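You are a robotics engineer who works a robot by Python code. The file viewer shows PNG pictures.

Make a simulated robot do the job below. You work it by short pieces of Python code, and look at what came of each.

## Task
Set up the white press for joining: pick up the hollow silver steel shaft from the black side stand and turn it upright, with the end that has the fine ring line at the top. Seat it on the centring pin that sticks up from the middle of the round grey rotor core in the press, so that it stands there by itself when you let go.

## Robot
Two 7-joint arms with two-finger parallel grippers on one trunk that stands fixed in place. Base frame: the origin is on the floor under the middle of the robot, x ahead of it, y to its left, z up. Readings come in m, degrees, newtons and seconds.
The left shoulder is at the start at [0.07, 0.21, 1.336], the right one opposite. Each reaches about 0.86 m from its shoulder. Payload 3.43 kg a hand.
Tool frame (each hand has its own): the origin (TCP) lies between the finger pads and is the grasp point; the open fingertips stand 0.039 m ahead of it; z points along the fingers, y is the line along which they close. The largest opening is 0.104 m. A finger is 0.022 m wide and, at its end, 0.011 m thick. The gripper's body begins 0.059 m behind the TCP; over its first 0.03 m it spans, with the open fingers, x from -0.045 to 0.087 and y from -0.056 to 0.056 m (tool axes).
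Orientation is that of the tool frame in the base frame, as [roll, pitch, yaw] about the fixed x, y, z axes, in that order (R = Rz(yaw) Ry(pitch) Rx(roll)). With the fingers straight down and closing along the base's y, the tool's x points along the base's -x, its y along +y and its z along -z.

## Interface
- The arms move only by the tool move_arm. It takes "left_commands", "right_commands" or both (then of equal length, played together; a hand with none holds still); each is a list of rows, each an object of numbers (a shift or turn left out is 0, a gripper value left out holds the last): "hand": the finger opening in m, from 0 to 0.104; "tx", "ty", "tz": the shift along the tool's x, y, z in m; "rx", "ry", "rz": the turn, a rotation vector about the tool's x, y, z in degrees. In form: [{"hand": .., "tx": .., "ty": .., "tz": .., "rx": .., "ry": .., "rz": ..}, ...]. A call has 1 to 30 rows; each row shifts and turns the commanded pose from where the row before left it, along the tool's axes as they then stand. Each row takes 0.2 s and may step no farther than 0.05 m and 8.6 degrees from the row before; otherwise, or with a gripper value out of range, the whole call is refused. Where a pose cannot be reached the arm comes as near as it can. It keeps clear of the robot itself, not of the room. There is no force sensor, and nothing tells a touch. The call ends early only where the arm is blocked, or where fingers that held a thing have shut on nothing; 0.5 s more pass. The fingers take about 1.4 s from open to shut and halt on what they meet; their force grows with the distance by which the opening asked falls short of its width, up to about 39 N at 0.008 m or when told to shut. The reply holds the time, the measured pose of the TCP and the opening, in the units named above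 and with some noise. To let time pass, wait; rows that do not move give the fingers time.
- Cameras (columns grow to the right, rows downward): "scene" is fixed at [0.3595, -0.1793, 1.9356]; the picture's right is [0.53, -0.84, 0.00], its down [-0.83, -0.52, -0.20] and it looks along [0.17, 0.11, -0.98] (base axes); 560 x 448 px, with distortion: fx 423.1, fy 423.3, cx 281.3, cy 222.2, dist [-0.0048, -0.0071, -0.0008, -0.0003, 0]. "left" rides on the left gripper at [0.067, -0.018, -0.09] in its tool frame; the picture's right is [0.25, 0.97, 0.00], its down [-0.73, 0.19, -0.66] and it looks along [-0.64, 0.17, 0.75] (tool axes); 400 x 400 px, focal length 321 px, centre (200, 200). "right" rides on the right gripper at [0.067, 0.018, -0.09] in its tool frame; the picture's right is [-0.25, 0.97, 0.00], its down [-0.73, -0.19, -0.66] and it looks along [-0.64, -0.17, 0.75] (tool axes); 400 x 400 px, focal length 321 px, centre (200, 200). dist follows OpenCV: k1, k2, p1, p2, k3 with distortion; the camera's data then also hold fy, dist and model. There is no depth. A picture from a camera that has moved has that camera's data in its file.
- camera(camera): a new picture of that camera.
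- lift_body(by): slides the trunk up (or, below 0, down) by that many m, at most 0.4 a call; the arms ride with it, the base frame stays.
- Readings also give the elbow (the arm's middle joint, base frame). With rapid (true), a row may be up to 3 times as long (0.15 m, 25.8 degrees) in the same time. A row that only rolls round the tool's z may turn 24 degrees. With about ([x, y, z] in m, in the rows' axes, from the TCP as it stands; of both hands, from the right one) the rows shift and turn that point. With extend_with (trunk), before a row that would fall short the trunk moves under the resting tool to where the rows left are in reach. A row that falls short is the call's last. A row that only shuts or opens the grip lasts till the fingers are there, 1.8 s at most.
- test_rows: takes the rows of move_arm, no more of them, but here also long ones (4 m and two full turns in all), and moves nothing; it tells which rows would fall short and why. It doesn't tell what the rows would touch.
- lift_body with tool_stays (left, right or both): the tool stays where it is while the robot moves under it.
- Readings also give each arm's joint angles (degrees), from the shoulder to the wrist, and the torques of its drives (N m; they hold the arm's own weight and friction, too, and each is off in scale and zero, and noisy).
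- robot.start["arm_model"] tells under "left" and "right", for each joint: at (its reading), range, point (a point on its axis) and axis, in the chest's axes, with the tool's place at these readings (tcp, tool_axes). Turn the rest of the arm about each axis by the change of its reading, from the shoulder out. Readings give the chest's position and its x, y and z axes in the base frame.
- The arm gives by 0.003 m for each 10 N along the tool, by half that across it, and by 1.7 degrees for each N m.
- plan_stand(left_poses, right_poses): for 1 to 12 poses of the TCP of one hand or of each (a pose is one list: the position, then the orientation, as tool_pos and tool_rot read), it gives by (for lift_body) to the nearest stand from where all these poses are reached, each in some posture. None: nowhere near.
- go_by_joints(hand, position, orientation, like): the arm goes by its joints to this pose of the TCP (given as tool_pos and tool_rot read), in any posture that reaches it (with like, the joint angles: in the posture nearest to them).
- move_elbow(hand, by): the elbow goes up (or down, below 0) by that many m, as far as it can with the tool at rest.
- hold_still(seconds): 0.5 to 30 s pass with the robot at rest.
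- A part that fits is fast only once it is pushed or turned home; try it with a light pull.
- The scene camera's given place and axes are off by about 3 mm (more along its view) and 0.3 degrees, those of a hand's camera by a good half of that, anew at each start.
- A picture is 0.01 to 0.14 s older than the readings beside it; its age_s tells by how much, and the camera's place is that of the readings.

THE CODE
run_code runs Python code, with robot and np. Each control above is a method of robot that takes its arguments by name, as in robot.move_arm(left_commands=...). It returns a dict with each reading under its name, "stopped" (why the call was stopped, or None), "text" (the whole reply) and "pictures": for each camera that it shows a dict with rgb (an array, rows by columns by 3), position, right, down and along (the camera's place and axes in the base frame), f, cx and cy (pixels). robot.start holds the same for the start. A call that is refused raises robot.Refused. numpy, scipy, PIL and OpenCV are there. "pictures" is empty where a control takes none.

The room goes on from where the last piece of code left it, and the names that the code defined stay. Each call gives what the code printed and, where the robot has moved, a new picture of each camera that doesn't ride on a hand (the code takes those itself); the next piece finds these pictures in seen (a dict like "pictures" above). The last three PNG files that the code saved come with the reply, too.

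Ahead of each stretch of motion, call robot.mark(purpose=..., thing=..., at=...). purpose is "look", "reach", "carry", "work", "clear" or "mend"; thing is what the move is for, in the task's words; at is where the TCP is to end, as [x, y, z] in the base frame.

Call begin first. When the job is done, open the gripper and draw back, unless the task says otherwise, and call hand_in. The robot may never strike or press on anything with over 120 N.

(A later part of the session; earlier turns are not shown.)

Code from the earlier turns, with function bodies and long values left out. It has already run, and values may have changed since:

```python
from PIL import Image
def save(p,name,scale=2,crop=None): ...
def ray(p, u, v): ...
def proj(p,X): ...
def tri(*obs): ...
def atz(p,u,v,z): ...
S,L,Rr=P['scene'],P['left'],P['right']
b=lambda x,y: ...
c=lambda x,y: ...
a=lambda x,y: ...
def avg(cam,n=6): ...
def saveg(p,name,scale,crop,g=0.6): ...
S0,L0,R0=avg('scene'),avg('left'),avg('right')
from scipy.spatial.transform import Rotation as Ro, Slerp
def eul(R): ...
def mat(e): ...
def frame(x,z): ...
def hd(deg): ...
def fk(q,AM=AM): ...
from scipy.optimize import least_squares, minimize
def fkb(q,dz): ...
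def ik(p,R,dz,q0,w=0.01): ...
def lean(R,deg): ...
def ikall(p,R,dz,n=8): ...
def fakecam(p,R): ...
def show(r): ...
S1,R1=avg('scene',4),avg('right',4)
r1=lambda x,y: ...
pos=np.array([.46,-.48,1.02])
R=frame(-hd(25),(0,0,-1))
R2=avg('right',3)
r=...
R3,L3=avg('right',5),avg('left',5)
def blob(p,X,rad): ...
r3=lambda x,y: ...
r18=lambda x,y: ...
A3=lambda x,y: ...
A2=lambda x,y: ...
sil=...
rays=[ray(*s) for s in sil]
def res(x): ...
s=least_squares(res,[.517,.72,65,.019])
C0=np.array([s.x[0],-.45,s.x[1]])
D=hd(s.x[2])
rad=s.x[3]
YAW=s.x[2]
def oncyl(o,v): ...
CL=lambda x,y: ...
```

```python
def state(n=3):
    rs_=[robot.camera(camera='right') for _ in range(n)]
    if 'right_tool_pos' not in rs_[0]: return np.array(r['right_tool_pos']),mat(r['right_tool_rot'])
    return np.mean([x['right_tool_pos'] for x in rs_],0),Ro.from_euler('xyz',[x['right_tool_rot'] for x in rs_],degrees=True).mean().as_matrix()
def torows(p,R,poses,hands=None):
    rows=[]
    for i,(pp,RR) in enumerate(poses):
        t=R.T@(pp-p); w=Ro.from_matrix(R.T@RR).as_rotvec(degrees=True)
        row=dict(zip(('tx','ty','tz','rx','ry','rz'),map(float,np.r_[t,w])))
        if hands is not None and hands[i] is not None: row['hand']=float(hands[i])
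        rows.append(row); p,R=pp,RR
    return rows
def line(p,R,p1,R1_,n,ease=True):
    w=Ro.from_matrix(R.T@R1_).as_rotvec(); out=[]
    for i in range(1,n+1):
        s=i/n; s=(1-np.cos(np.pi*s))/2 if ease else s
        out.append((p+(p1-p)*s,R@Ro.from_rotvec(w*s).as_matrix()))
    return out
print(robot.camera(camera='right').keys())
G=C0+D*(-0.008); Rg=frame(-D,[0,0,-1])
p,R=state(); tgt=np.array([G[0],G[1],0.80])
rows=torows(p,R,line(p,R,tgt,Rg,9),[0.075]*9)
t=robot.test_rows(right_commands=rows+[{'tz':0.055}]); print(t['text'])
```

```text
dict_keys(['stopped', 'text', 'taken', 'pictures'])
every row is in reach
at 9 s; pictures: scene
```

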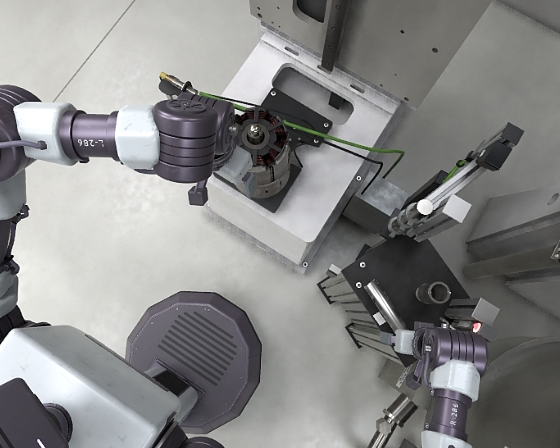

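```python
robot.mark(purpose='reach',thing='hollow silver steel shaft',at=[float(G[0]),float(G[1]),0.746])
r=robot.move_arm(right_commands=rows); show(r); print(tgt,eul(Rg))
CMD=(tgt.copy(),Rg.copy())
R4=avg('right',4)
from PIL import ImageDraw
def overlay(p,curves,name,scale=3,crop=(0,0,400,400),g=0.7):
    saveg(p,name,scale,crop,g); im=Image.open(name); d=ImageDraw.Draw(im)
    for cv_,col in curves:
        for u,v in (proj(p,cv_)-crop[:2])*scale: d.ellipse((u-1,v-1,u+1,v+1),fill=col)
    im.save(name)
def circ(c_,ax,rr,n=48):
    ax=np.array(ax,float); u=np.cross(ax,[0.3,0.5,0.81]); u/=np.linalg.norm(u); v=np.cross(ax,u); th=np.linspace(0,2*np.pi,n,endpoint=False)
    return np.array(c_)+rr*(np.outer(np.cos(th),u)+np.outer(np.sin(th),v))
overlay(R4,[(circ(C0+D*s_,D,rad),'red') for s_ in (-0.056,-0.008,0.04,0.095)],'a.png')
```

```text
{'stopped': None, 't': 10.7, 'right_tool_pos': [0.5131, -0.4577, 0.8003], 'right_tool_rot': [-179.9, 0.1, -114.4], 'right_gripper_width': 0.0748, 'right_joint angles': [86.7, 49.5, -126.0, 68.8, -52.6, 10.7, 48.2], 'right_joint torques': [18.28, 1.94, 3.19, -0.74, -0.03, 0.07, -0.14], 'right_elbow': [0.3195, -0.4643, 1.2042], 'left_tool_pos': [0.5145, 0.0341, 1.2006], 'chest position': [0.0062, -0.0027, 1.2375]}
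[ 0.5122 -0.4573  0.8   ] [-180.       0.    -114.725]
at 11 s; pictures: scene, a.png
```

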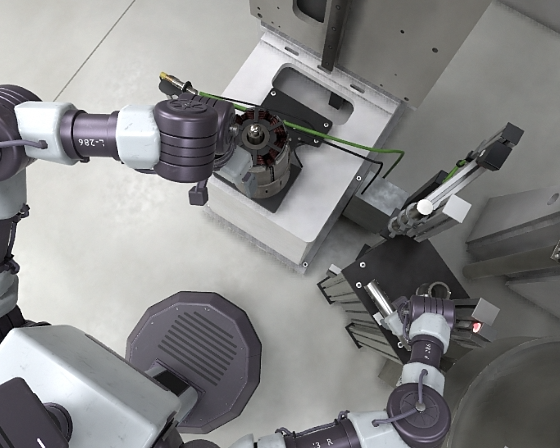

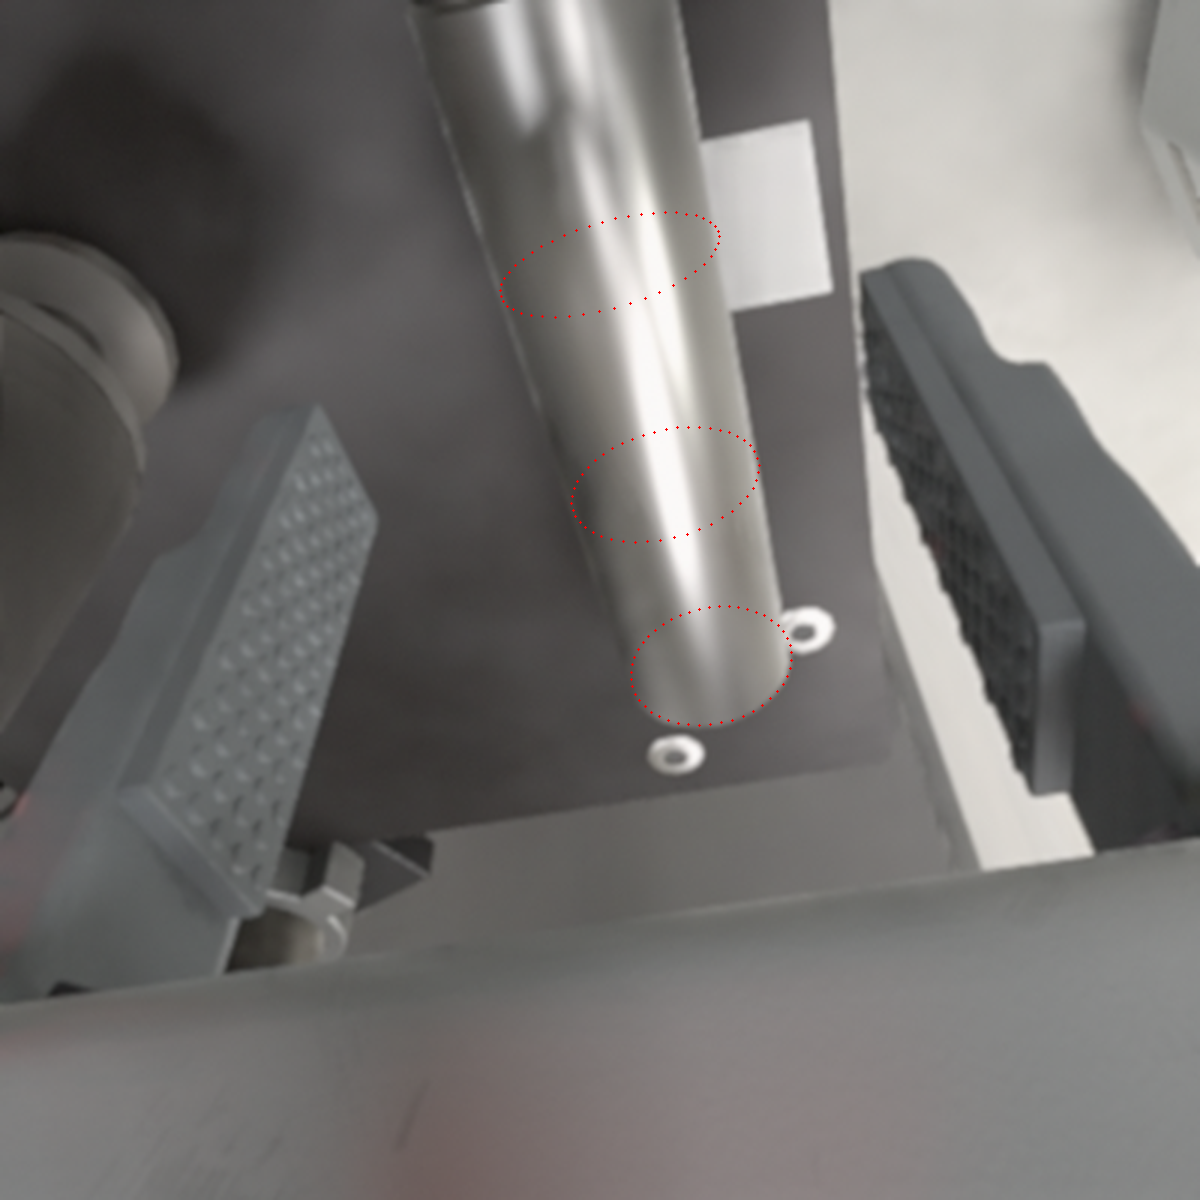

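```python
r4=lambda x,y:(R4,x/3,y/3)
print(tri(r4(809,119),A3(697,239)),tri(r4(833,291),A3(842,347)),tri(r4(676,754),r3(925,529)),tri(r4(805,629),r3(936,397)),sep='\n')
p,R=np.array(r['right_tool_pos']),mat(r['right_tool_rot'])
tips=np.array([[sx*.011,sy*.0374,.039] for sx in (1,-1) for sy in (1,-1)])
print(proj(R4,p+tips@R.T)*3)
sil+= [r4(413,20),r4(470,205),r4(540,410),r4(680,5),r4(702,142),r4(733,312),r4(780,600)]
rays=[ray(*s_) for s_ in sil]; s=least_squares(res,[.517,.72,65,.019]); print(s.x,np.round(s.fun,1))
```

```text
(array([ 0.472 , -0.4499,  0.7051]), [0.0009655406608260585, 0.0009655406608259965])
(array([ 0.4849, -0.4197,  0.7065]), [0.0004933586533079871, 0.0004933586533081585])
(array([ 0.5912, -0.3269,  0.7091]), [0.00013166001622946704, 0.00013166001622938903])
(array([ 0.5364, -0.3456,  0.7085]), [0.00012623931808410538, 0.0001262393180841182])
[[852.2088 227.7812]
 [335.7743 358.3005]
 [865.1752 372.7725]
 [394.2192 479.9033]]
[ 0.5155  0.7231 65.1635  0.0198] [-0.9 -0.2 -0.9 -0.2 -0.7 -0.3  0.9  0.5  1.5 -0.9  1.5  0.9  1.3  0.7 -0.8 -0.7  0.  -0.9  0.1 -0.1 -0.3  1.   0.7  0.6 -0.9  0.3 -0.1  0.2 -0.2
  0.3 -0.6  1.1]
at 11 s; pictures: none, as the robot has not moved
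```

```python
def toolcam(pic,p,R,dy=0):
    d=dict(pic); d['position']=R.T@(pic['position']-p)-[0,dy,0]
    for k in ('right','down','along'): d[k]=R.T@pic[k]
    return d
T4=toolcam(R4,p,R); print(T4['position'],T4['along'])
for n_,s_,u0,u1 in (('L tip +x',-1,(235,405),(318,403)),('L tip -x',-1,(301,520),(378,520)),('L base +x',-1,(35,770),(150,786)),('L base -x',-1,(152,885),(262,910)),('R tip +x',1,(962,232),(862,272))):
    o,d=ray(T4,u1[0]/3,u1[1]/3)
    print(n_,o+d*(s_*.0374-o[1])/d[1],tri((toolcam(R4,p,R,s_*.052),u0[0]/3,u0[1]/3),(toolcam(R4,p,R,s_*.0374),u1[0]/3,u1[1]/3)))
saveg(R4,'a.png',8,(270,70,400,200),0.7); saveg(R4,'b.png',8,(30,120,150,240),0.7)
```

```text
[ 0.0648  0.0167 -0.0906] [-0.6345 -0.1662  0.7549]
L tip +x [ 0.0106 -0.0374  0.0266] (array([ 0.0017, -0.0099,  0.0493]), [0.001449870401925126, 0.0014498704019251382])
L tip -x [-0.0099 -0.0374  0.0267] (array([-0.0207, -0.0084,  0.0463]), [0.0014913545571081281, 0.001491354557108134])
L base +x [ 0.0105 -0.0374 -0.0388] (array([ 0.002, -0.009, -0.028]), [0.001981313092618892, 0.0019813130926188928])
L base -x [-0.0096 -0.0374 -0.0388] (array([-0.0114, -0.0012, -0.035 ]), [0.0022817138825419595, 0.002281713882541962])
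R tip +x [0.0068 0.0374 0.0342] (array([0.0025, 0.0017, 0.0459]), [0.0010416092321590446, 0.0010416092321590305])
at 11 s; pictures: a.png, b.png
```

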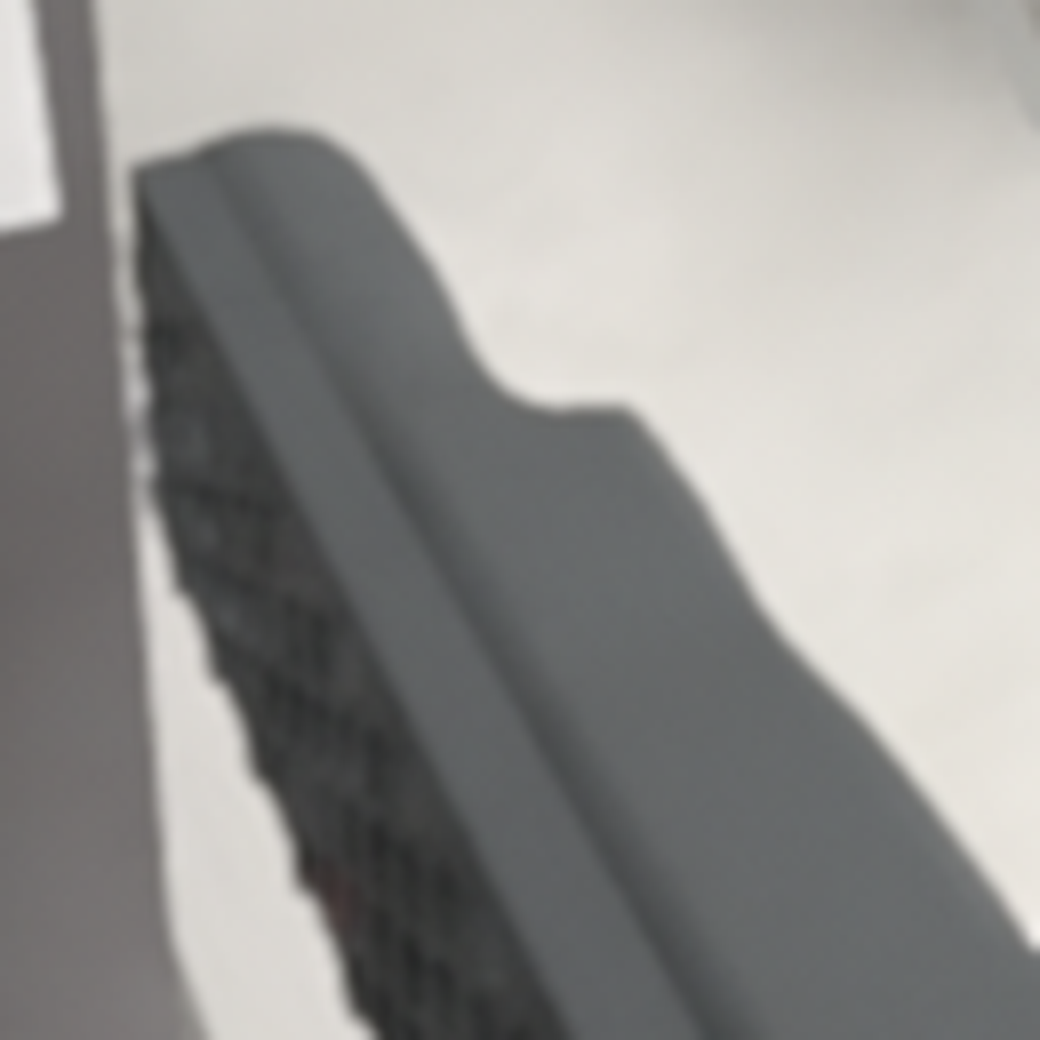

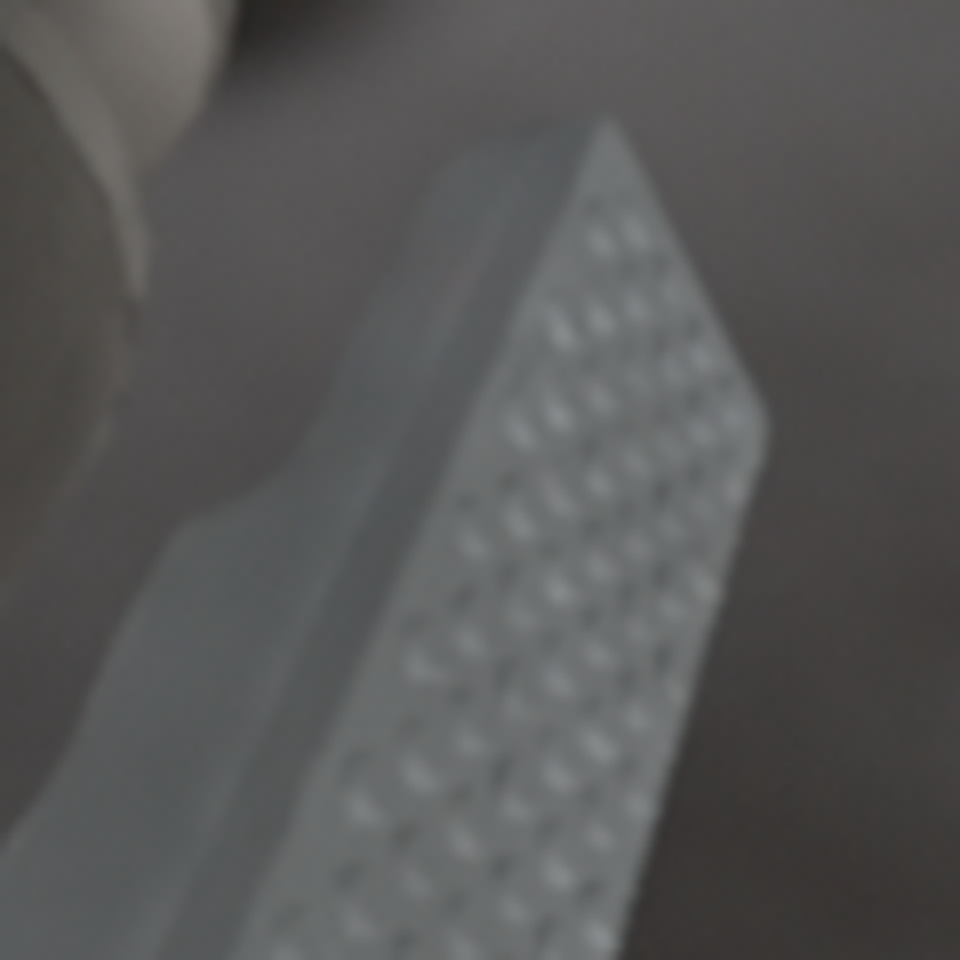

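```python
def go(poses,hands=None,extra=[]):
    global CMD,r
    rows=torows(*CMD,poses,hands)+extra
    r=robot.move_arm(right_commands=rows); show(r)
    if poses: CMD=poses[-1]
    return r
tgt=np.array([G[0],G[1],0.7465])
go(line(*CMD,tgt,Rg,5),extra=[{},{'hand':0.0}])
R5=avg('right',4)
overlay(R5,[(circ(C0+D*s_,D,rad),'red') for s_ in (-0.056,-0.008,0.04,0.095)],'a.png')
print(toolcam(R5,np.array(r['right_tool_pos']),mat(r['right_tool_rot']))['position'])
```

```text
{'stopped': None, 't': 13.5, 'right_tool_pos': [0.5126, -0.458, 0.7466], 'right_tool_rot': [179.7, -0.2, -114.7], 'right_gripper_width': 0.0398, 'right_joint angles': [78.1, 45.1, -125.2, 59.5, -47.4, 12.7, 46.8], 'right_joint torques': [19.23, 3.0, 3.37, -1.17, 0.4, -0.26, -0.03], 'right_elbow': [0.326, -0.4451, 1.164], 'left_tool_pos': [0.5142, 0.034, 1.2006], 'chest position': [0.0048, -0.0022, 1.2349]}
[ 0.0641  0.0171 -0.0894]
at 14 s; pictures: scene, a.png
```

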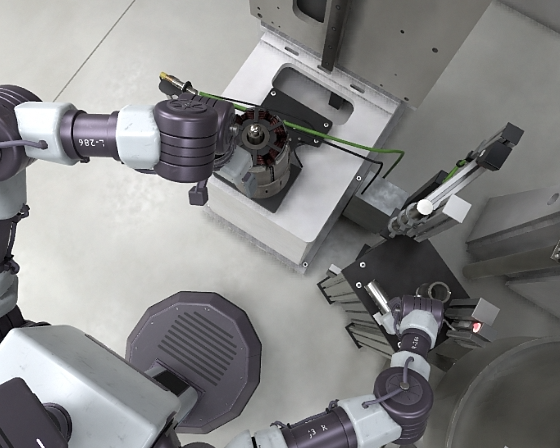

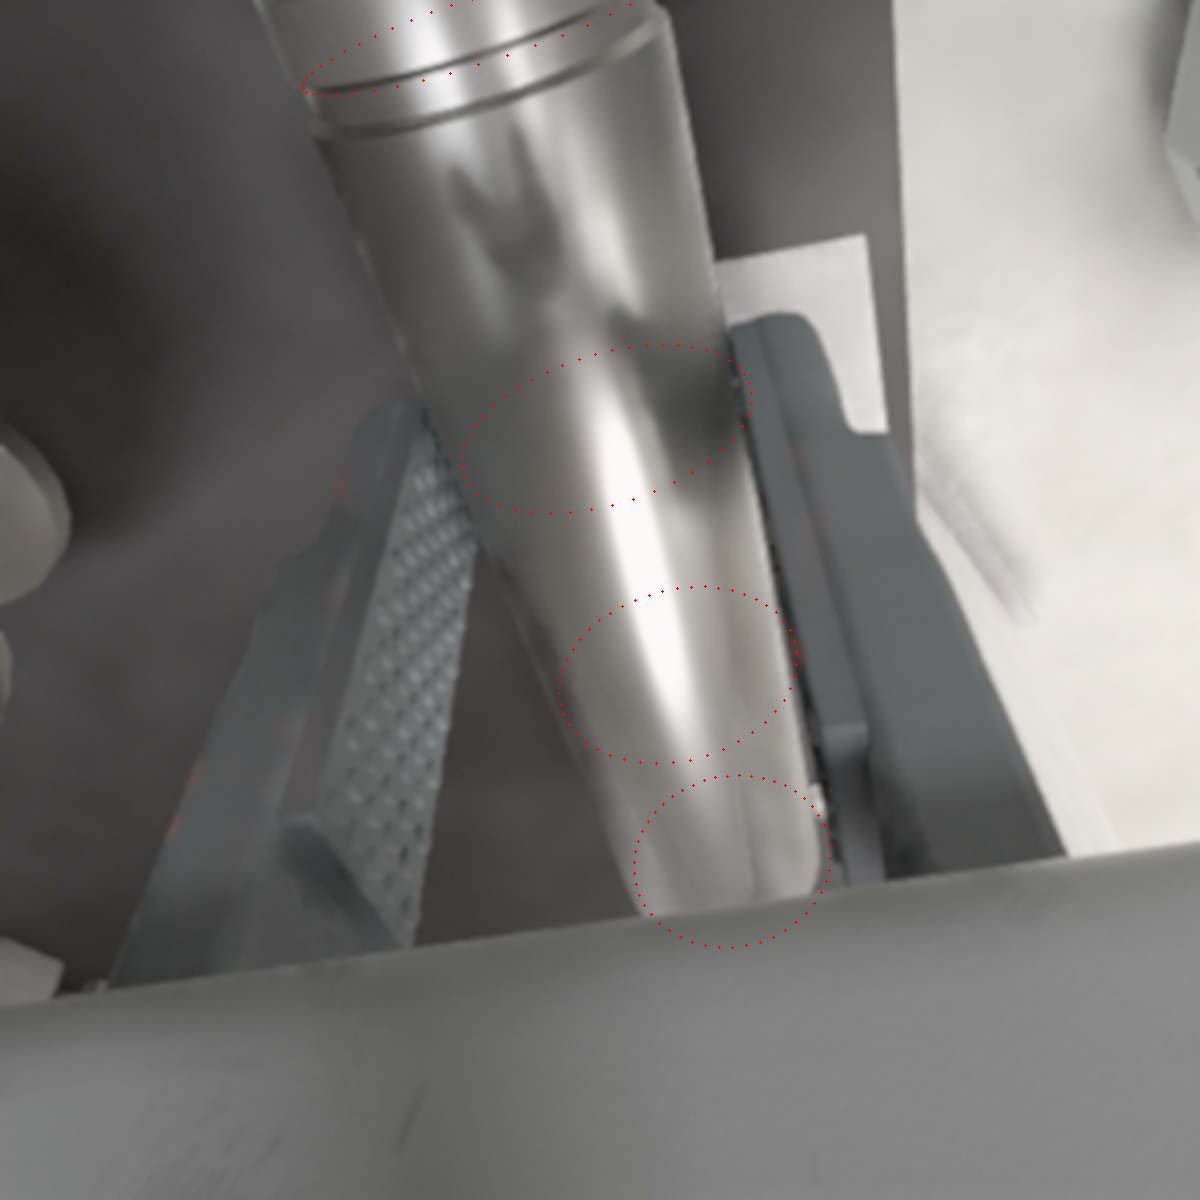

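```python
robot.mark(purpose='carry',thing='hollow silver steel shaft',at=[0.513,-0.458,0.847])
r=robot.lift_body(by=0.10); show(r)
CMD=(CMD[0]+[0,0,.10],CMD[1])
R6=avg('right',3); saveg(R6,'a.png',2,None,0.7)
Rp=frame([0,0,1],hd(80)); W=np.array([0.56,-0.14,1.12])
def bez(P_,Ra,Rb,n):
    from math import comb
    w=Ro.from_matrix(Ra.T@Rb).as_rotvec(); out=[]; k=len(P_)-1
    for i in range(1,n+1):
        s=(1-np.cos(np.pi*i/n))/2
        out.append((sum(comb(k,j)*s**j*(1-s)**(k-j)*np.array(P_[j]) for j in range(k+1)),Ra@Ro.from_rotvec(w*s).as_matrix()))
    return out
path=bez([CMD[0],[0.51,-0.40,1.08],W],CMD[1],Rp,19)
print(robot.test_rows(right_commands=torows(*CMD,path+[(np.array([.664,.061,1.19]),Rp),(np.array([.664,.061,1.09]),Rp)]))['text'])
print(proj(fakecam(W,Rp),[[.668,.083,1.045],[.668,.083,.99]]))
```

```text
{'stopped': None, 't': 15.3, 'right_tool_pos': [0.5148, -0.4573, 0.8443], 'right_tool_rot': [179.9, -0.1, -114.6], 'right_gripper_width': 0.0398, 'right_joint angles': [78.1, 45.5, -124.7, 60.3, -47.4, 11.9, 46.9], 'right_joint torques': [22.44, 3.74, 3.96, -1.38, -0.26, 0.07, -0.02], 'right_elbow': [0.3285, -0.4432, 1.2645], 'left_tool_pos': [0.516, 0.0337, 1.3002], 'chest position': [0.0088, -0.0035, 1.3352]}
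right hand would fall short: row 8, 9, 10, 11, 12, 13, 14, 15, 16, 17, 18, 19, 20, 21 (row 8: joint 4, 6 at its end (1 is at the shoulder); short by 0.026 m and 10.0 degrees; another posture of the arm reaches the last pose; with extend_with the robot looks for a place from which the rows are in reach)
[[281.6152  81.6141]
 [286.0901 128.2847]]
at 15 s; pictures: scene, a.png
```

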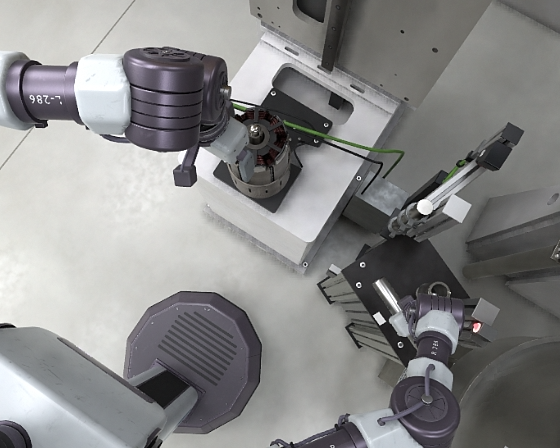

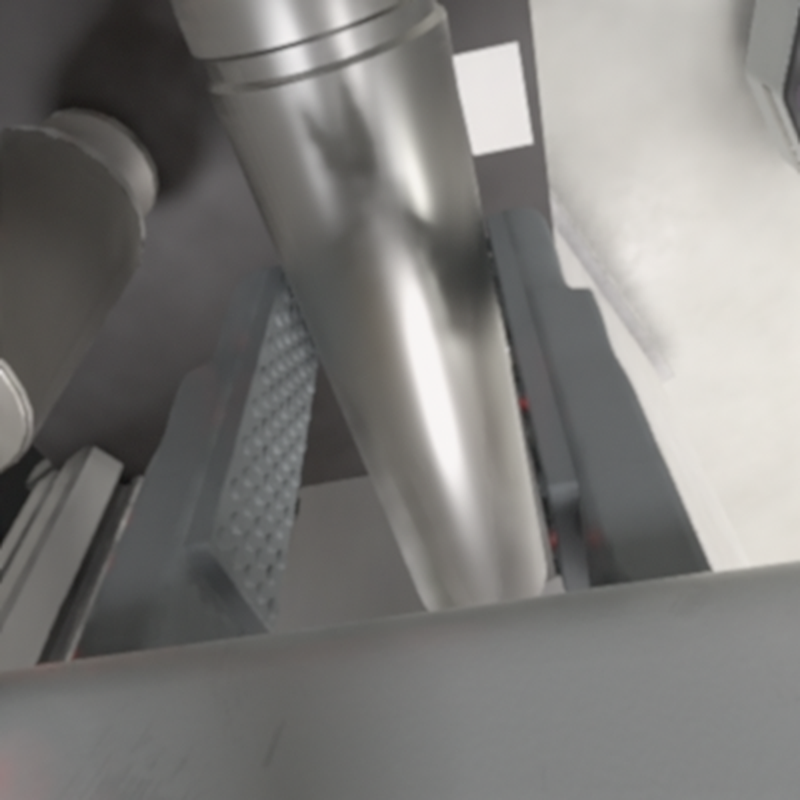

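```python
q=np.array(r['right_joint angles'])
for pp,RR in path:
    q,e,m=ik(pp,RR,0,q); print(pp,RR[:,2].round(2),q.round(),round(e,3),round(m))
print(torows(*CMD,path)[7])
print(robot.test_rows(right_commands=torows(*CMD,path))['text'])
```

```text
[ 0.5121 -0.4565  0.8497] [-0.01  0.   -1.  ] [  69.   46. -103.   52.  -60.    5.   35.] 0.0 24
[ 0.5121 -0.454   0.859 ] [-0.05  0.02 -1.  ] [  72.   44. -107.   50.  -62.    9.   38.] 0.0 22
[ 0.5121 -0.4496  0.8739] [-0.12  0.05 -0.99] [  75.   41. -113.   46.  -65.   17.   41.] 0.0 19
[ 0.5123 -0.4429  0.8936] [-0.2   0.09 -0.98] [  78.   36. -122.   38.  -68.   30.   45.] 0.0 16
[ 0.5128 -0.4335  0.9168] [-0.29  0.15 -0.94] [  81.   28. -142.   30.  -66.   53.   52.] 0.001 5
[ 0.5139 -0.4209  0.9424] [-0.39  0.23 -0.89] [  83.   27. -147.   31.  -69.   62.   59.] 0.062 0
[ 0.5155 -0.4049  0.9689] [-0.47  0.34 -0.81] [  87.   28. -147.   36.  -71.   67.   67.] 0.142 0
[ 0.518  -0.3852  0.9951] [-0.53  0.46 -0.72] [  90.   30. -147.   41.  -70.   73.   81.] 0.21 0
[ 0.5212 -0.3621  1.02  ] [-0.54  0.58 -0.6 ] [  93.   33. -147.   47.  -59.   82.  103.] 0.242 0
[ 0.5251 -0.3359  1.0426] [-0.52  0.7  -0.48] [  81.   31. -147.   26.   -2.  112.  165.] 0.001 0
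[ 0.5297 -0.3073  1.0623] [-0.46  0.81 -0.36] [  84.   32. -142.   31.  -18.  112.  164.] 0.001 3
[ 0.5348 -0.2774  1.0788] [-0.37  0.89 -0.25] [  85.   33. -134.   37.  -35.  108.  163.] 0.001 7
[ 0.54   -0.2474  1.0919] [-0.26  0.95 -0.16] [  83.   35. -122.   41.  -54.  103.  160.] 0.0 12
[ 0.5452 -0.2186  1.1021] [-0.15  0.98 -0.1 ] [  78.   37. -101.   44.  -72.   90.  160.] 0.0 12
[ 0.55   -0.1926  1.1094] [-0.04  1.   -0.05] [ 62.  40. -58.  52. -81.  63. 172.] 0.001 0
[ 0.5542 -0.1706  1.1145] [ 0.05  1.   -0.02] [ 61.  36. -54.  46. -84.  62. 172.] 0.096 0
[ 0.5573 -0.1539  1.1177] [ 0.12  0.99 -0.01] [ 62.  33. -56.  41. -84.  65. 172.] 0.174 0
[ 0.5593 -0.1435  1.1194] [ 0.16  0.99 -0.  ] [ 63.  30. -58.  37. -84.  67. 172.] 0.22 0
[ 0.56 -0.14  1.12] [ 0.17  0.98 -0.  ] [ 63.  30. -59.  36. -84.  68. 172.] 0.235 0
{'tx': -0.005602975307220697, 'ty': 0.028256023565983994, 'tz': -0.015861902329561996, 'rx': -9.328031828158592, 'ry': 1.2052919211572264, 'rz': 9.328031828158585}
right hand would fall short: row 8, 9, 10, 11, 12, 13, 14, 15, 16, 17, 18, 19 (row 8: joint 4, 6 at its end (1 is at the shoulder); short by 0.026 m and 10.0 degrees; another posture of the arm reaches the last pose; with extend_with the robot looks for a place from which the rows are in reach)
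at 15 s; pictures: scene
```

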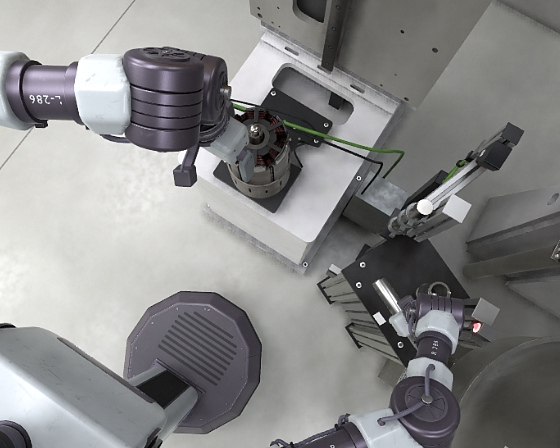

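```python
def trap(n,k):
    v=np.minimum(1,np.minimum((np.arange(n)+.6)/k,(n-np.arange(n)-.4)/k)); return np.cumsum(v)/v.sum()
def bz(P_,s):
    from math import comb; k=len(P_)-1
    return sum(comb(k,j)*s**j*(1-s)**(k-j)*np.array(P_[j]) for j in range(k+1))
def ori(sp,sr): return Ro.from_euler('z',(80-YAW)*sp,degrees=True).as_matrix()@Rg@Ro.from_euler('y',-90*sp,degrees=True).as_matrix()@Ro.from_euler('z',-180*sr,degrees=True).as_matrix()
print(np.abs(ori(1,1)-Rp).max())
n=30; so=np.r_[0,0,trap(28,3)]; sp=trap(30,3)
ctrl=[CMD[0],CMD[0]+[-0.02,0.05,0.22],[0.53,-0.26,1.10],W]
path=[(bz(ctrl,sp[i]),ori(so[i],so[i])) for i in range(n)]
rows=torows(*CMD,path); print(max(np.linalg.norm([x['rx'],x['ry'],x['rz']]) for x in rows))
obst={'tube':([.615,-.511],.03,.83),'sensor':([.58,-.61],.045,.91),'rod':([.747,-.35],.03,.96),'post':([.76,-.40],.035,1.01),'rotor':([.668,.083],.085,1.05)}
def clear(pts,rr):
    return {k:round(float(np.min(np.hypot(np.maximum(0,np.linalg.norm(pts[:,:2]-c_,axis=1)-r_),np.maximum(0,pts[:,2]-h)))-rr),3) for k,(c_,r_,h) in obst.items()}
q=np.array(r['right_joint angles'])
for i,(pp,RR) in enumerate(path):
    q,e,m=ik(pp,RR,0,q); sh=pp+np.array([[x,0,.022] for x in np.linspace(-.105,.105,15)])@RR.T
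    if i%2: print(pp,q.round(),round(e,3),round(m),clear(sh,.02))
print(robot.test_rows(right_commands=rows)['text'])
```

```text
2.2204460492503128e-16
8.507510321576023
[ 0.5107 -0.453   0.8639] [  71.   48. -103.   58.  -60.    3.   37.] 0.0 24 {'tube': 0.07, 'sensor': 0.064, 'rod': 0.143, 'post': 0.155, 'rotor': 0.35}
[ 0.5079 -0.4404  0.9046] [  78.   53. -106.   69.  -62.    4.   37.] 0.0 22 {'tube': 0.087, 'sensor': 0.063, 'rod': 0.155, 'post': 0.17, 'rotor': 0.336}
[ 0.5067 -0.4242  0.943 ] [  82.   58. -106.   77.  -61.    8.   25.] 0.0 23 {'tube': 0.094, 'sensor': 0.052, 'rod': 0.183, 'post': 0.195, 'rotor': 0.323}
[ 0.5069 -0.4055  0.9762] [  85.   62. -104.   82.  -60.   12.   11.] 0.0 24 {'tube': 0.094, 'sensor': 0.059, 'rod': 0.193, 'post': 0.19, 'rotor': 0.318}
[ 0.5085 -0.3846  1.0047] [  86.   65. -101.   85.  -59.   17.   -3.] 0.0 25 {'tube': 0.113, 'sensor': 0.091, 'rod': 0.169, 'post': 0.155, 'rotor': 0.319}
[ 0.5112 -0.3619  1.029 ] [ 85.  66. -98.  88. -57.  21. -17.] 0.0 27 {'tube': 0.146, 'sensor': 0.14, 'rod': 0.128, 'post': 0.119, 'rotor': 0.322}
[ 0.5151 -0.3375  1.0494] [ 83.  68. -93.  90. -54.  25. -30.] 0.0 30 {'tube': 0.194, 'sensor': 0.198, 'rod': 0.104, 'post': 0.098, 'rotor': 0.323}
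[ 0.5198 -0.3119  1.0663] [ 78.  68. -87.  91. -51.  29. -43.] 0.0 33 {'tube': 0.249, 'sensor': 0.258, 'rod': 0.111, 'post': 0.105, 'rotor': 0.301}
[ 0.5252 -0.2853  1.0802] [ 73.  67. -81.  92. -47.  32. -56.] 0.0 37 {'tube': 0.303, 'sensor': 0.314, 'rod': 0.144, 'post': 0.139, 'rotor': 0.263}
[ 0.5313 -0.2581  1.0915] [ 67.  66. -75.  92. -43.  35. -69.] 0.0 41 {'tube': 0.333, 'sensor': 0.347, 'rod': 0.189, 'post': 0.185, 'rotor': 0.23}
[ 0.5377 -0.2304  1.1006] [ 62.  63. -70.  91. -38.  37. -82.] 0.0 46 {'tube': 0.338, 'sensor': 0.361, 'rod': 0.23, 'post': 0.232, 'rotor': 0.208}
[ 0.5444 -0.2026  1.1079] [ 60.  61. -71.  91. -29.  41. -94.] 0.0 53 {'tube': 0.343, 'sensor': 0.376, 'rod': 0.248, 'post': 0.263, 'rotor': 0.19}
[ 0.5512 -0.1751  1.1137] [  61.   58.  -78.   90.  -16.   44. -102.] 0.0 54 {'tube': 0.358, 'sensor': 0.399, 'rod': 0.25, 'post': 0.278, 'rotor': 0.166}
[ 0.5576 -0.1498  1.1183] [  62.   55.  -85.   87.   -2.   47. -110.] 0.0 57 {'tube': 0.38, 'sensor': 0.427, 'rod': 0.249, 'post': 0.285, 'rotor': 0.136}
[ 0.56 -0.14  1.12] [  62.   53.  -88.   86.    4.   48. -112.] 0.0 58 {'tube': 0.39, 'sensor': 0.439, 'rod': 0.251, 'post': 0.288, 'rotor': 0.122}
every row is in reach
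at 15 s; pictures: scene
```

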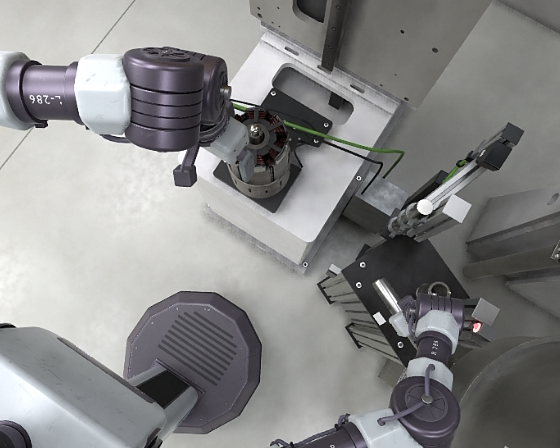

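```python
robot.mark(purpose='carry',thing='hollow silver steel shaft',at=W.tolist())
go(path)
R7,L7,S7=avg('right',6),avg('left',6),avg('scene',4)
overlay(R7,[(np.array([[.668,.083,z] for z in np.arange(.98,1.051,.01)]),'red')],'a.png'); saveg(L7,'b.png',2,None,0.8)
print(toolcam(R7,np.array(r['right_tool_pos']),mat(r['right_tool_rot']))['position'])
```

```text
{'stopped': None, 't': 22.5, 'right_tool_pos': [0.5608, -0.141, 1.1192], 'right_tool_rot': [167.8, -89.7, 92.5], 'right_gripper_width': 0.0398, 'right_joint angles': [75.8, 51.7, -113.2, 86.8, 27.3, 45.1, -100.6], 'right_joint torques': [22.58, 2.73, 8.46, 1.93, 3.22, 0.8, -0.12], 'right_elbow': [0.3026, -0.4722, 1.2645], 'left_tool_pos': [0.5145, 0.0346, 1.3008], 'chest position': [0.0076, -0.0024, 1.335]}
[ 0.0686  0.0177 -0.0882]
at 22 s; pictures: scene, a.png, b.png
```

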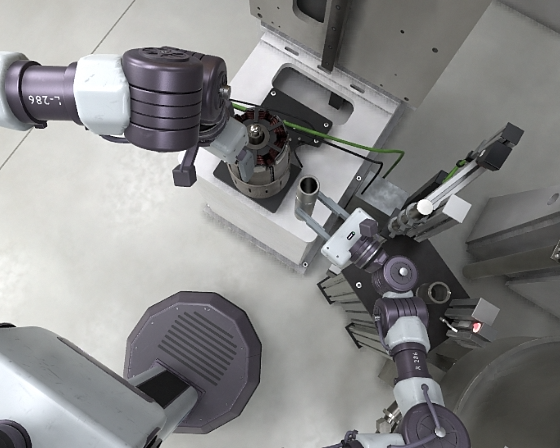

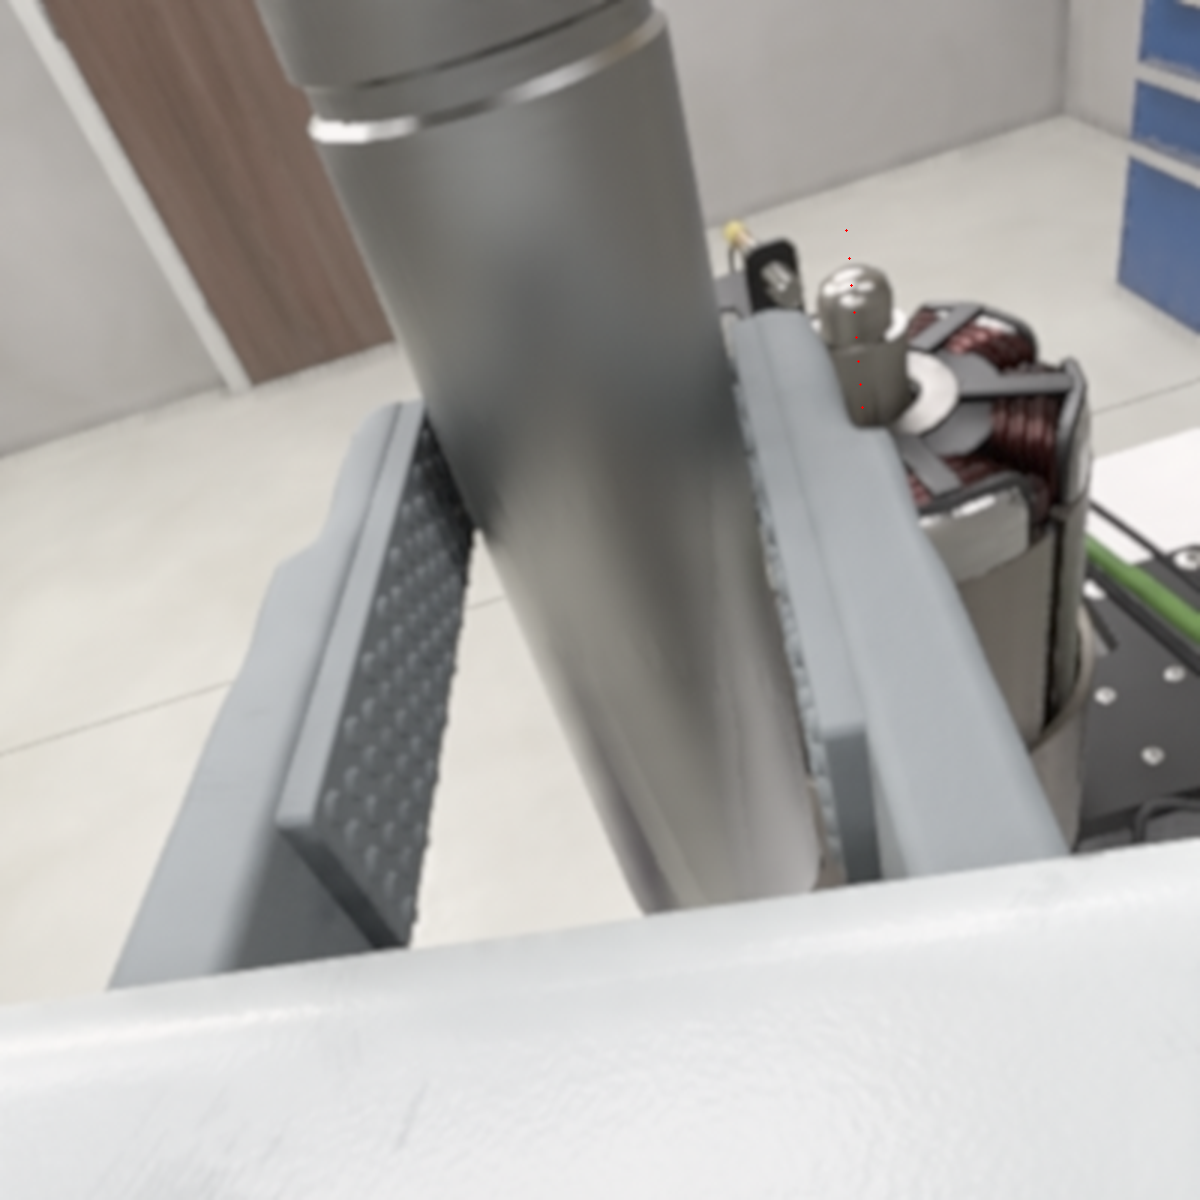

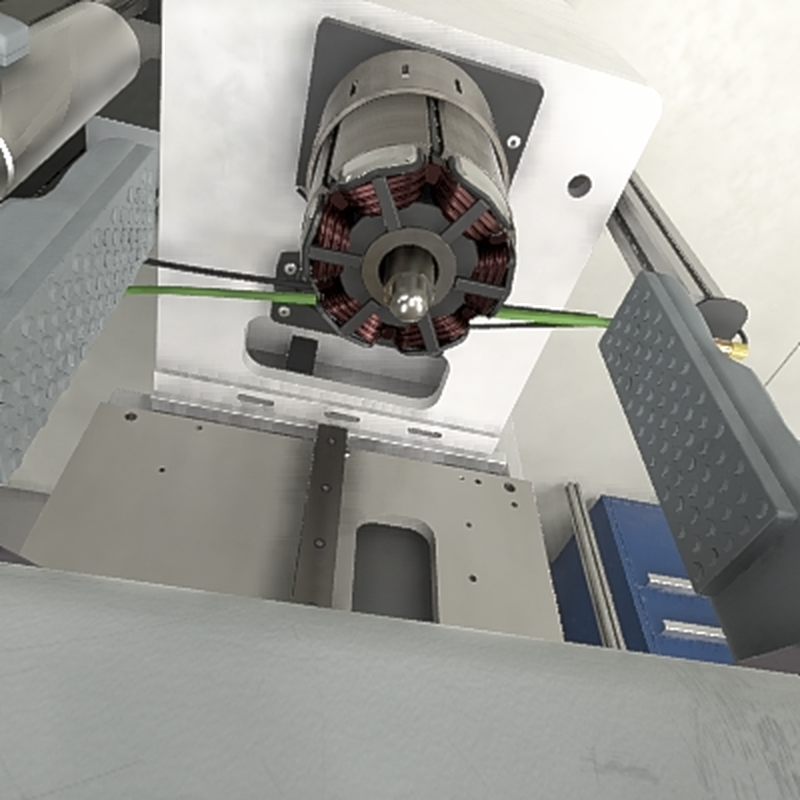

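```python
saveg(R7,'a.png',12,(255,75,335,155),0.8)
saveg(L7,'b.png',9,(0,0,110,110),0.8)
saveg(S7,'c.png',14,(280,165,350,235),0.8)
for P_ in (R7,L7): print({k:P_[k] for k in ('position','right','down','along')})
```

```text
{'position': array([ 0.5634, -0.2306,  1.1883]), 'right': array([ 0.9538, -0.1634, -0.2519]), 'down': array([-0.298 , -0.6191, -0.7266]), 'along': array([-0.0373,  0.7681, -0.6392])}
{'position': array([0.4465, 0.0159, 1.3916]), 'right': array([-0.2514,  0.9679, -0.0014]), 'down': array([0.73  , 0.1905, 0.6564]), 'along': array([ 0.6356,  0.164 , -0.7545])}
at 22 s; pictures: a.png, b.png, c.png
```

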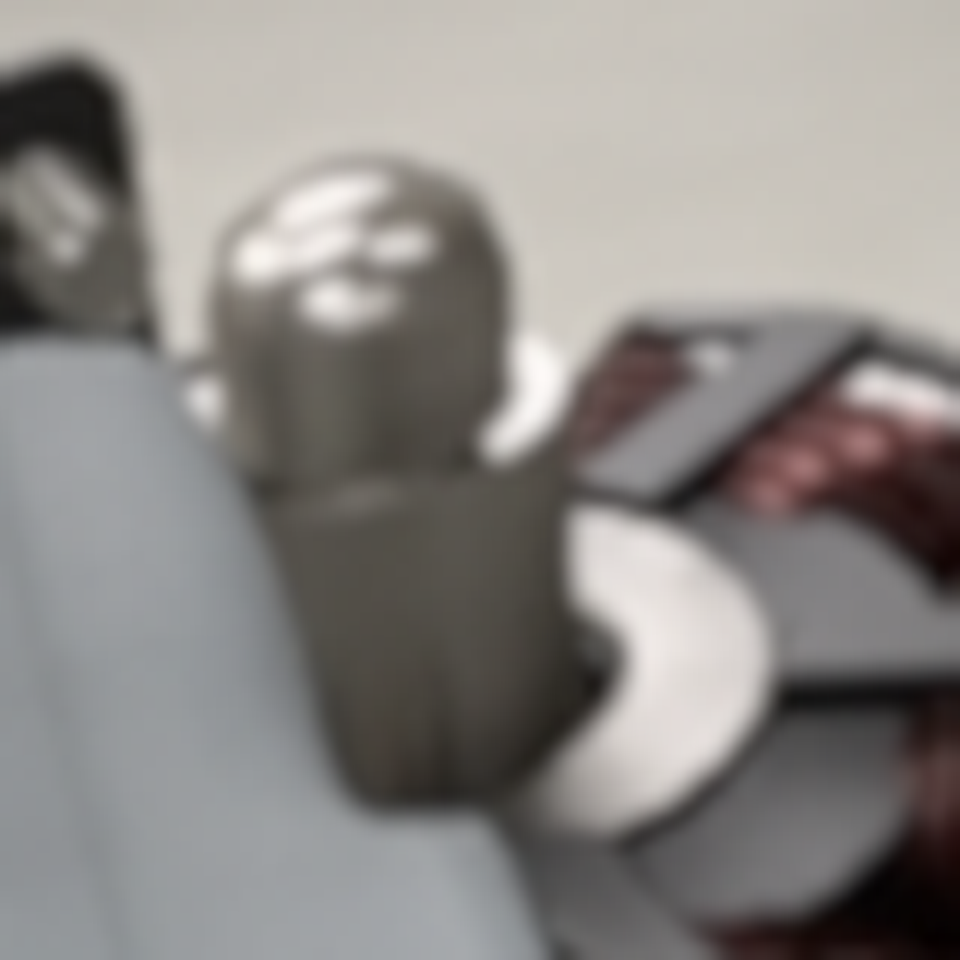

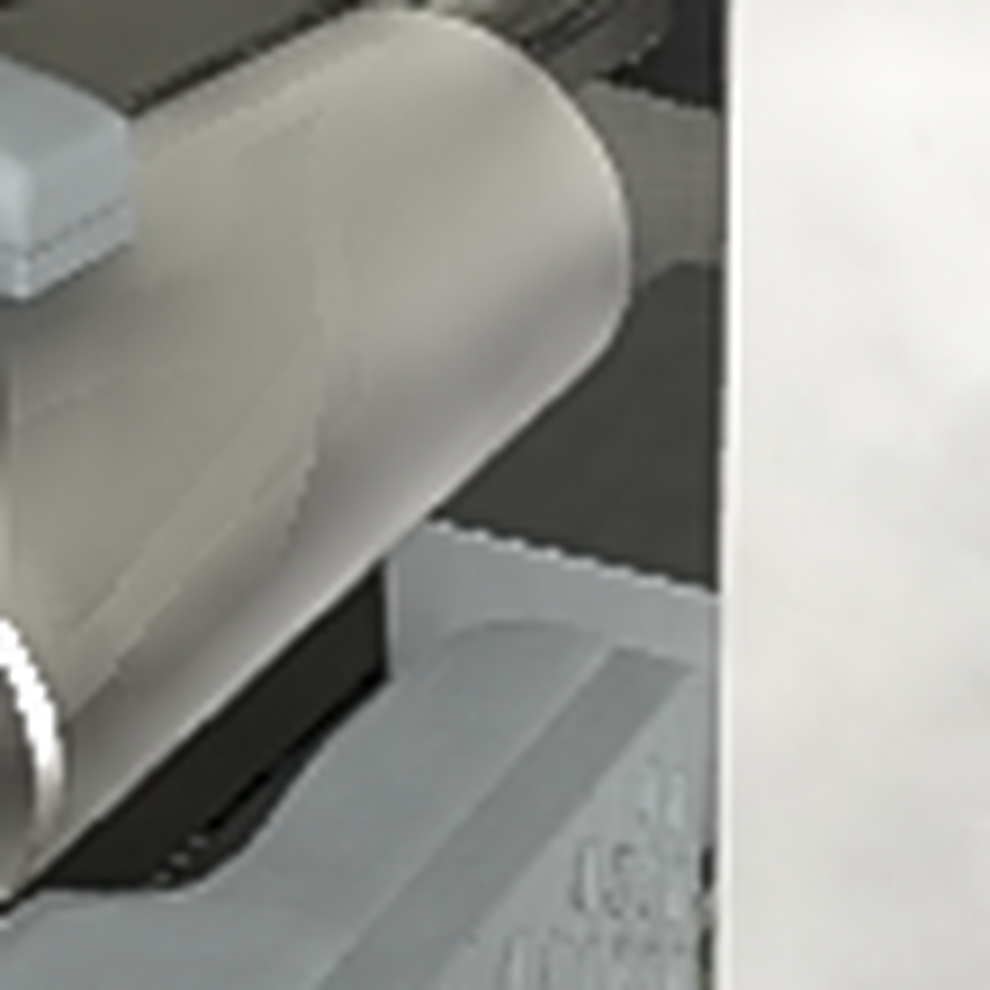

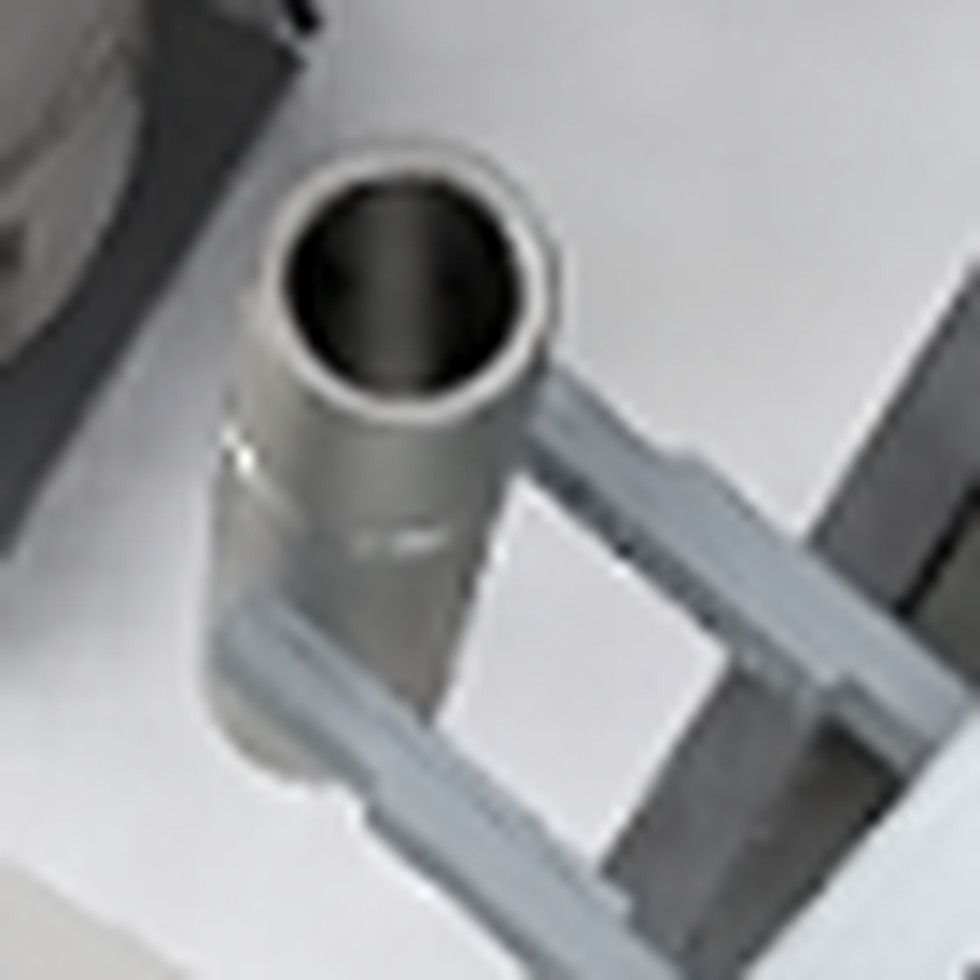

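```python
from scipy.ndimage import map_coordinates, gaussian_filter
A7=lambda x,y:(R7,255+x/12,75+y/12)
print('shoulder',tri(A7(377,405),CL(478,598)))
print('dome',tri(A7(360,305),CL(488,670)))
print('hub',tri(A7(425,690),CL(479,385)))
def circres(obs,c_,rr):
    out=[]
    for ob in obs:
        X=atz(*ob,c_[2]); out.append((np.linalg.norm(X[:2]-c_[:2])-rr)*1000)
    return out
hubo=[CL(143,400),CL(817,350),CL(490,108),CL(240,190),CL(205,560),CL(760,535),A7(775,670),A7(735,575),A7(650,515),A7(735,760),A7(630,838)]
hubi=[CL(258,400),CL(695,385),CL(480,222),CL(335,265),CL(625,265),A7(625,660),A7(580,740),A7(595,605)]
sho=[CL(297,580),CL(660,590),CL(470,445),CL(340,500),CL(610,495),A7(570,380),A7(520,458),A7(183,400),A7(530,332)]
def f(x): return circres(hubo,x[[0,1,2]],x[4])+circres(hubi,x[[0,1,2]],x[5])+circres(sho,x[[0,1,3]],x[6])
s=least_squares(f,[.67,.083,.98,1.02,.03,.02,.016]); print(s.x,np.round(s.fun,1)); PIN=s.x.copy()
def edge(p,a0,a1,n=20,w=4):
    g=gaussian_filter(np.asarray(p['rgb'],float),(0.5,0.5,0)); a0=np.array(a0,float);a1=np.array(a1,float)
    d=(a1-a0)/np.linalg.norm(a1-a0); nn=np.array([-d[1],d[0]]); out=[]; ts=np.arange(-w,w+.01,.1)
    for s_ in np.linspace(0,1,n):
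        c_=a0+(a1-a0)*s_; pts=c_+np.outer(ts,nn)
        v=np.stack([map_coordinates(g[...,k],[pts[:,1]-.5,pts[:,0]-.5],order=3) for k in range(3)],1)
        gr=np.linalg.norm(np.gradient(v,axis=0),axis=1); out.append((p,*pts[gr.argmax()]))
    return out
def Redges(p):
    return edge(p,(325/3,160/3),(420/3,390/3),8,3)+edge(p,(492/3,555/3),(635/3,890/3),10,3)+edge(p,(671/3,40/3),(704/3,215/3),8,3)
def fitcyl(obs,x0,zc,rr=0.02):
    rs_=[ray(*o) for o in obs]
    def f(x):
        c0=np.array([x[0],x[1],zc]); d=np.array([x[2],x[3],1.]); d/=np.linalg.norm(d); out=[]
        for o,v in rs_:
            n=np.cross(v,d); n/=np.linalg.norm(n); out.append((abs((c0-o)@n)-rr)*1000)
        return out
    s=least_squares(f,x0); return s.x,s.fun
eR=Redges(R7); x,fu=fitcyl(eR,[.565,-.119,0,0],1.02); print('R only',x,np.round(fu,2))
eL=edge(L7,(150/9,108/9),(320/9,27/9),8,2)+edge(L7,(30/9,878/9),(580/9,375/9),14,2)
x,fu=fitcyl(eL,[.565,-.119,0,0],1.02); print('L only',x,np.round(fu,2))
x,fu=fitcyl(eL+eR,[.565,-.119,0,0],1.02); print('both',x,np.round(fu,2))
bot=[(L7,u/9,v/9) for u,v in ((400,10),(470,25),(540,75),(590,140),(622,210),(630,270),(615,330))]
s=least_squares(lambda z:circres(bot,np.array([x[0],x[1],z[0]]),.02),[1.02]); print('bottom',s.x,s.fun)
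print('top',atz(S7,280+404/14,165+285/14,1.226),'pin by scene',atz(*b(402,372),PIN[2]))
```

```text
shoulder (array([0.6694, 0.081 , 1.0158]), [0.0009795018974643362, 0.0009795018974644504])
dome (array([0.6692, 0.0818, 1.0255]), [0.0013098682138193124, 0.001309868213819211])
hub (array([0.6706, 0.0816, 0.9836]), [0.0006938661659522363, 0.0006938661659522256])
[0.6688 0.081  0.986  1.0153 0.034  0.0208 0.0168] [-0.6 -0.1 -0.6 -0.7  1.5  0.6 -0.8 -1.3  0.4  0.4  1.4  1.1  0.9 -0.4 -0.   0.1 -0.8 -0.4 -0.5  0.5  0.1 -0.6 -0.5 -1.1 -0.4  1.2  1.5 -0.7]
R only [ 0.564  -0.1137  0.0047  0.0035] [ 0.05  0.12  0.15  0.09  0.13  0.17 -0.38 -0.16 -0.12 -0.14 -0.12 -0.09 -0.02  0.02  0.1   0.09  0.07  0.05 -0.   -0.02  0.03  0.01  0.02 -0.03
  0.02 -0.03]
L only [ 0.5628 -0.1144 -0.0299  0.0383] [-0.1  -0.05  0.07  0.05 -0.04  0.01  0.06 -0.04  0.76 -0.2  -0.1  -0.18 -0.14 -0.1  -0.12  0.   -0.09 -0.19  0.09 -0.01  0.05  0.21]
both [ 0.5643 -0.1165  0.0023  0.018 ] [ 0.64  0.6   0.63  0.52  0.33  0.29  0.24  0.04  0.57 -0.39 -0.24 -0.28 -0.18 -0.09 -0.05  0.13  0.09  0.06  0.42  0.39  0.54  0.78 -0.1  -0.04
  0.   -0.06 -0.02  0.02 -0.52 -0.31 -0.26 -0.28 -0.26 -0.23 -0.16 -0.13 -0.04 -0.06 -0.07 -0.09 -0.09 -0.12 -0.09 -0.12 -0.12 -0.18 -0.15 -0.21]
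bottom [1.0168] [-0.2491 -0.0013 -0.2277 -0.3377  0.1597  0.5063  0.6089]
top [ 0.5636 -0.1069  1.226 ] pin by scene [0.6675 0.0894 0.986 ]
at 22 s; pictures: none, as the robot has not moved
```

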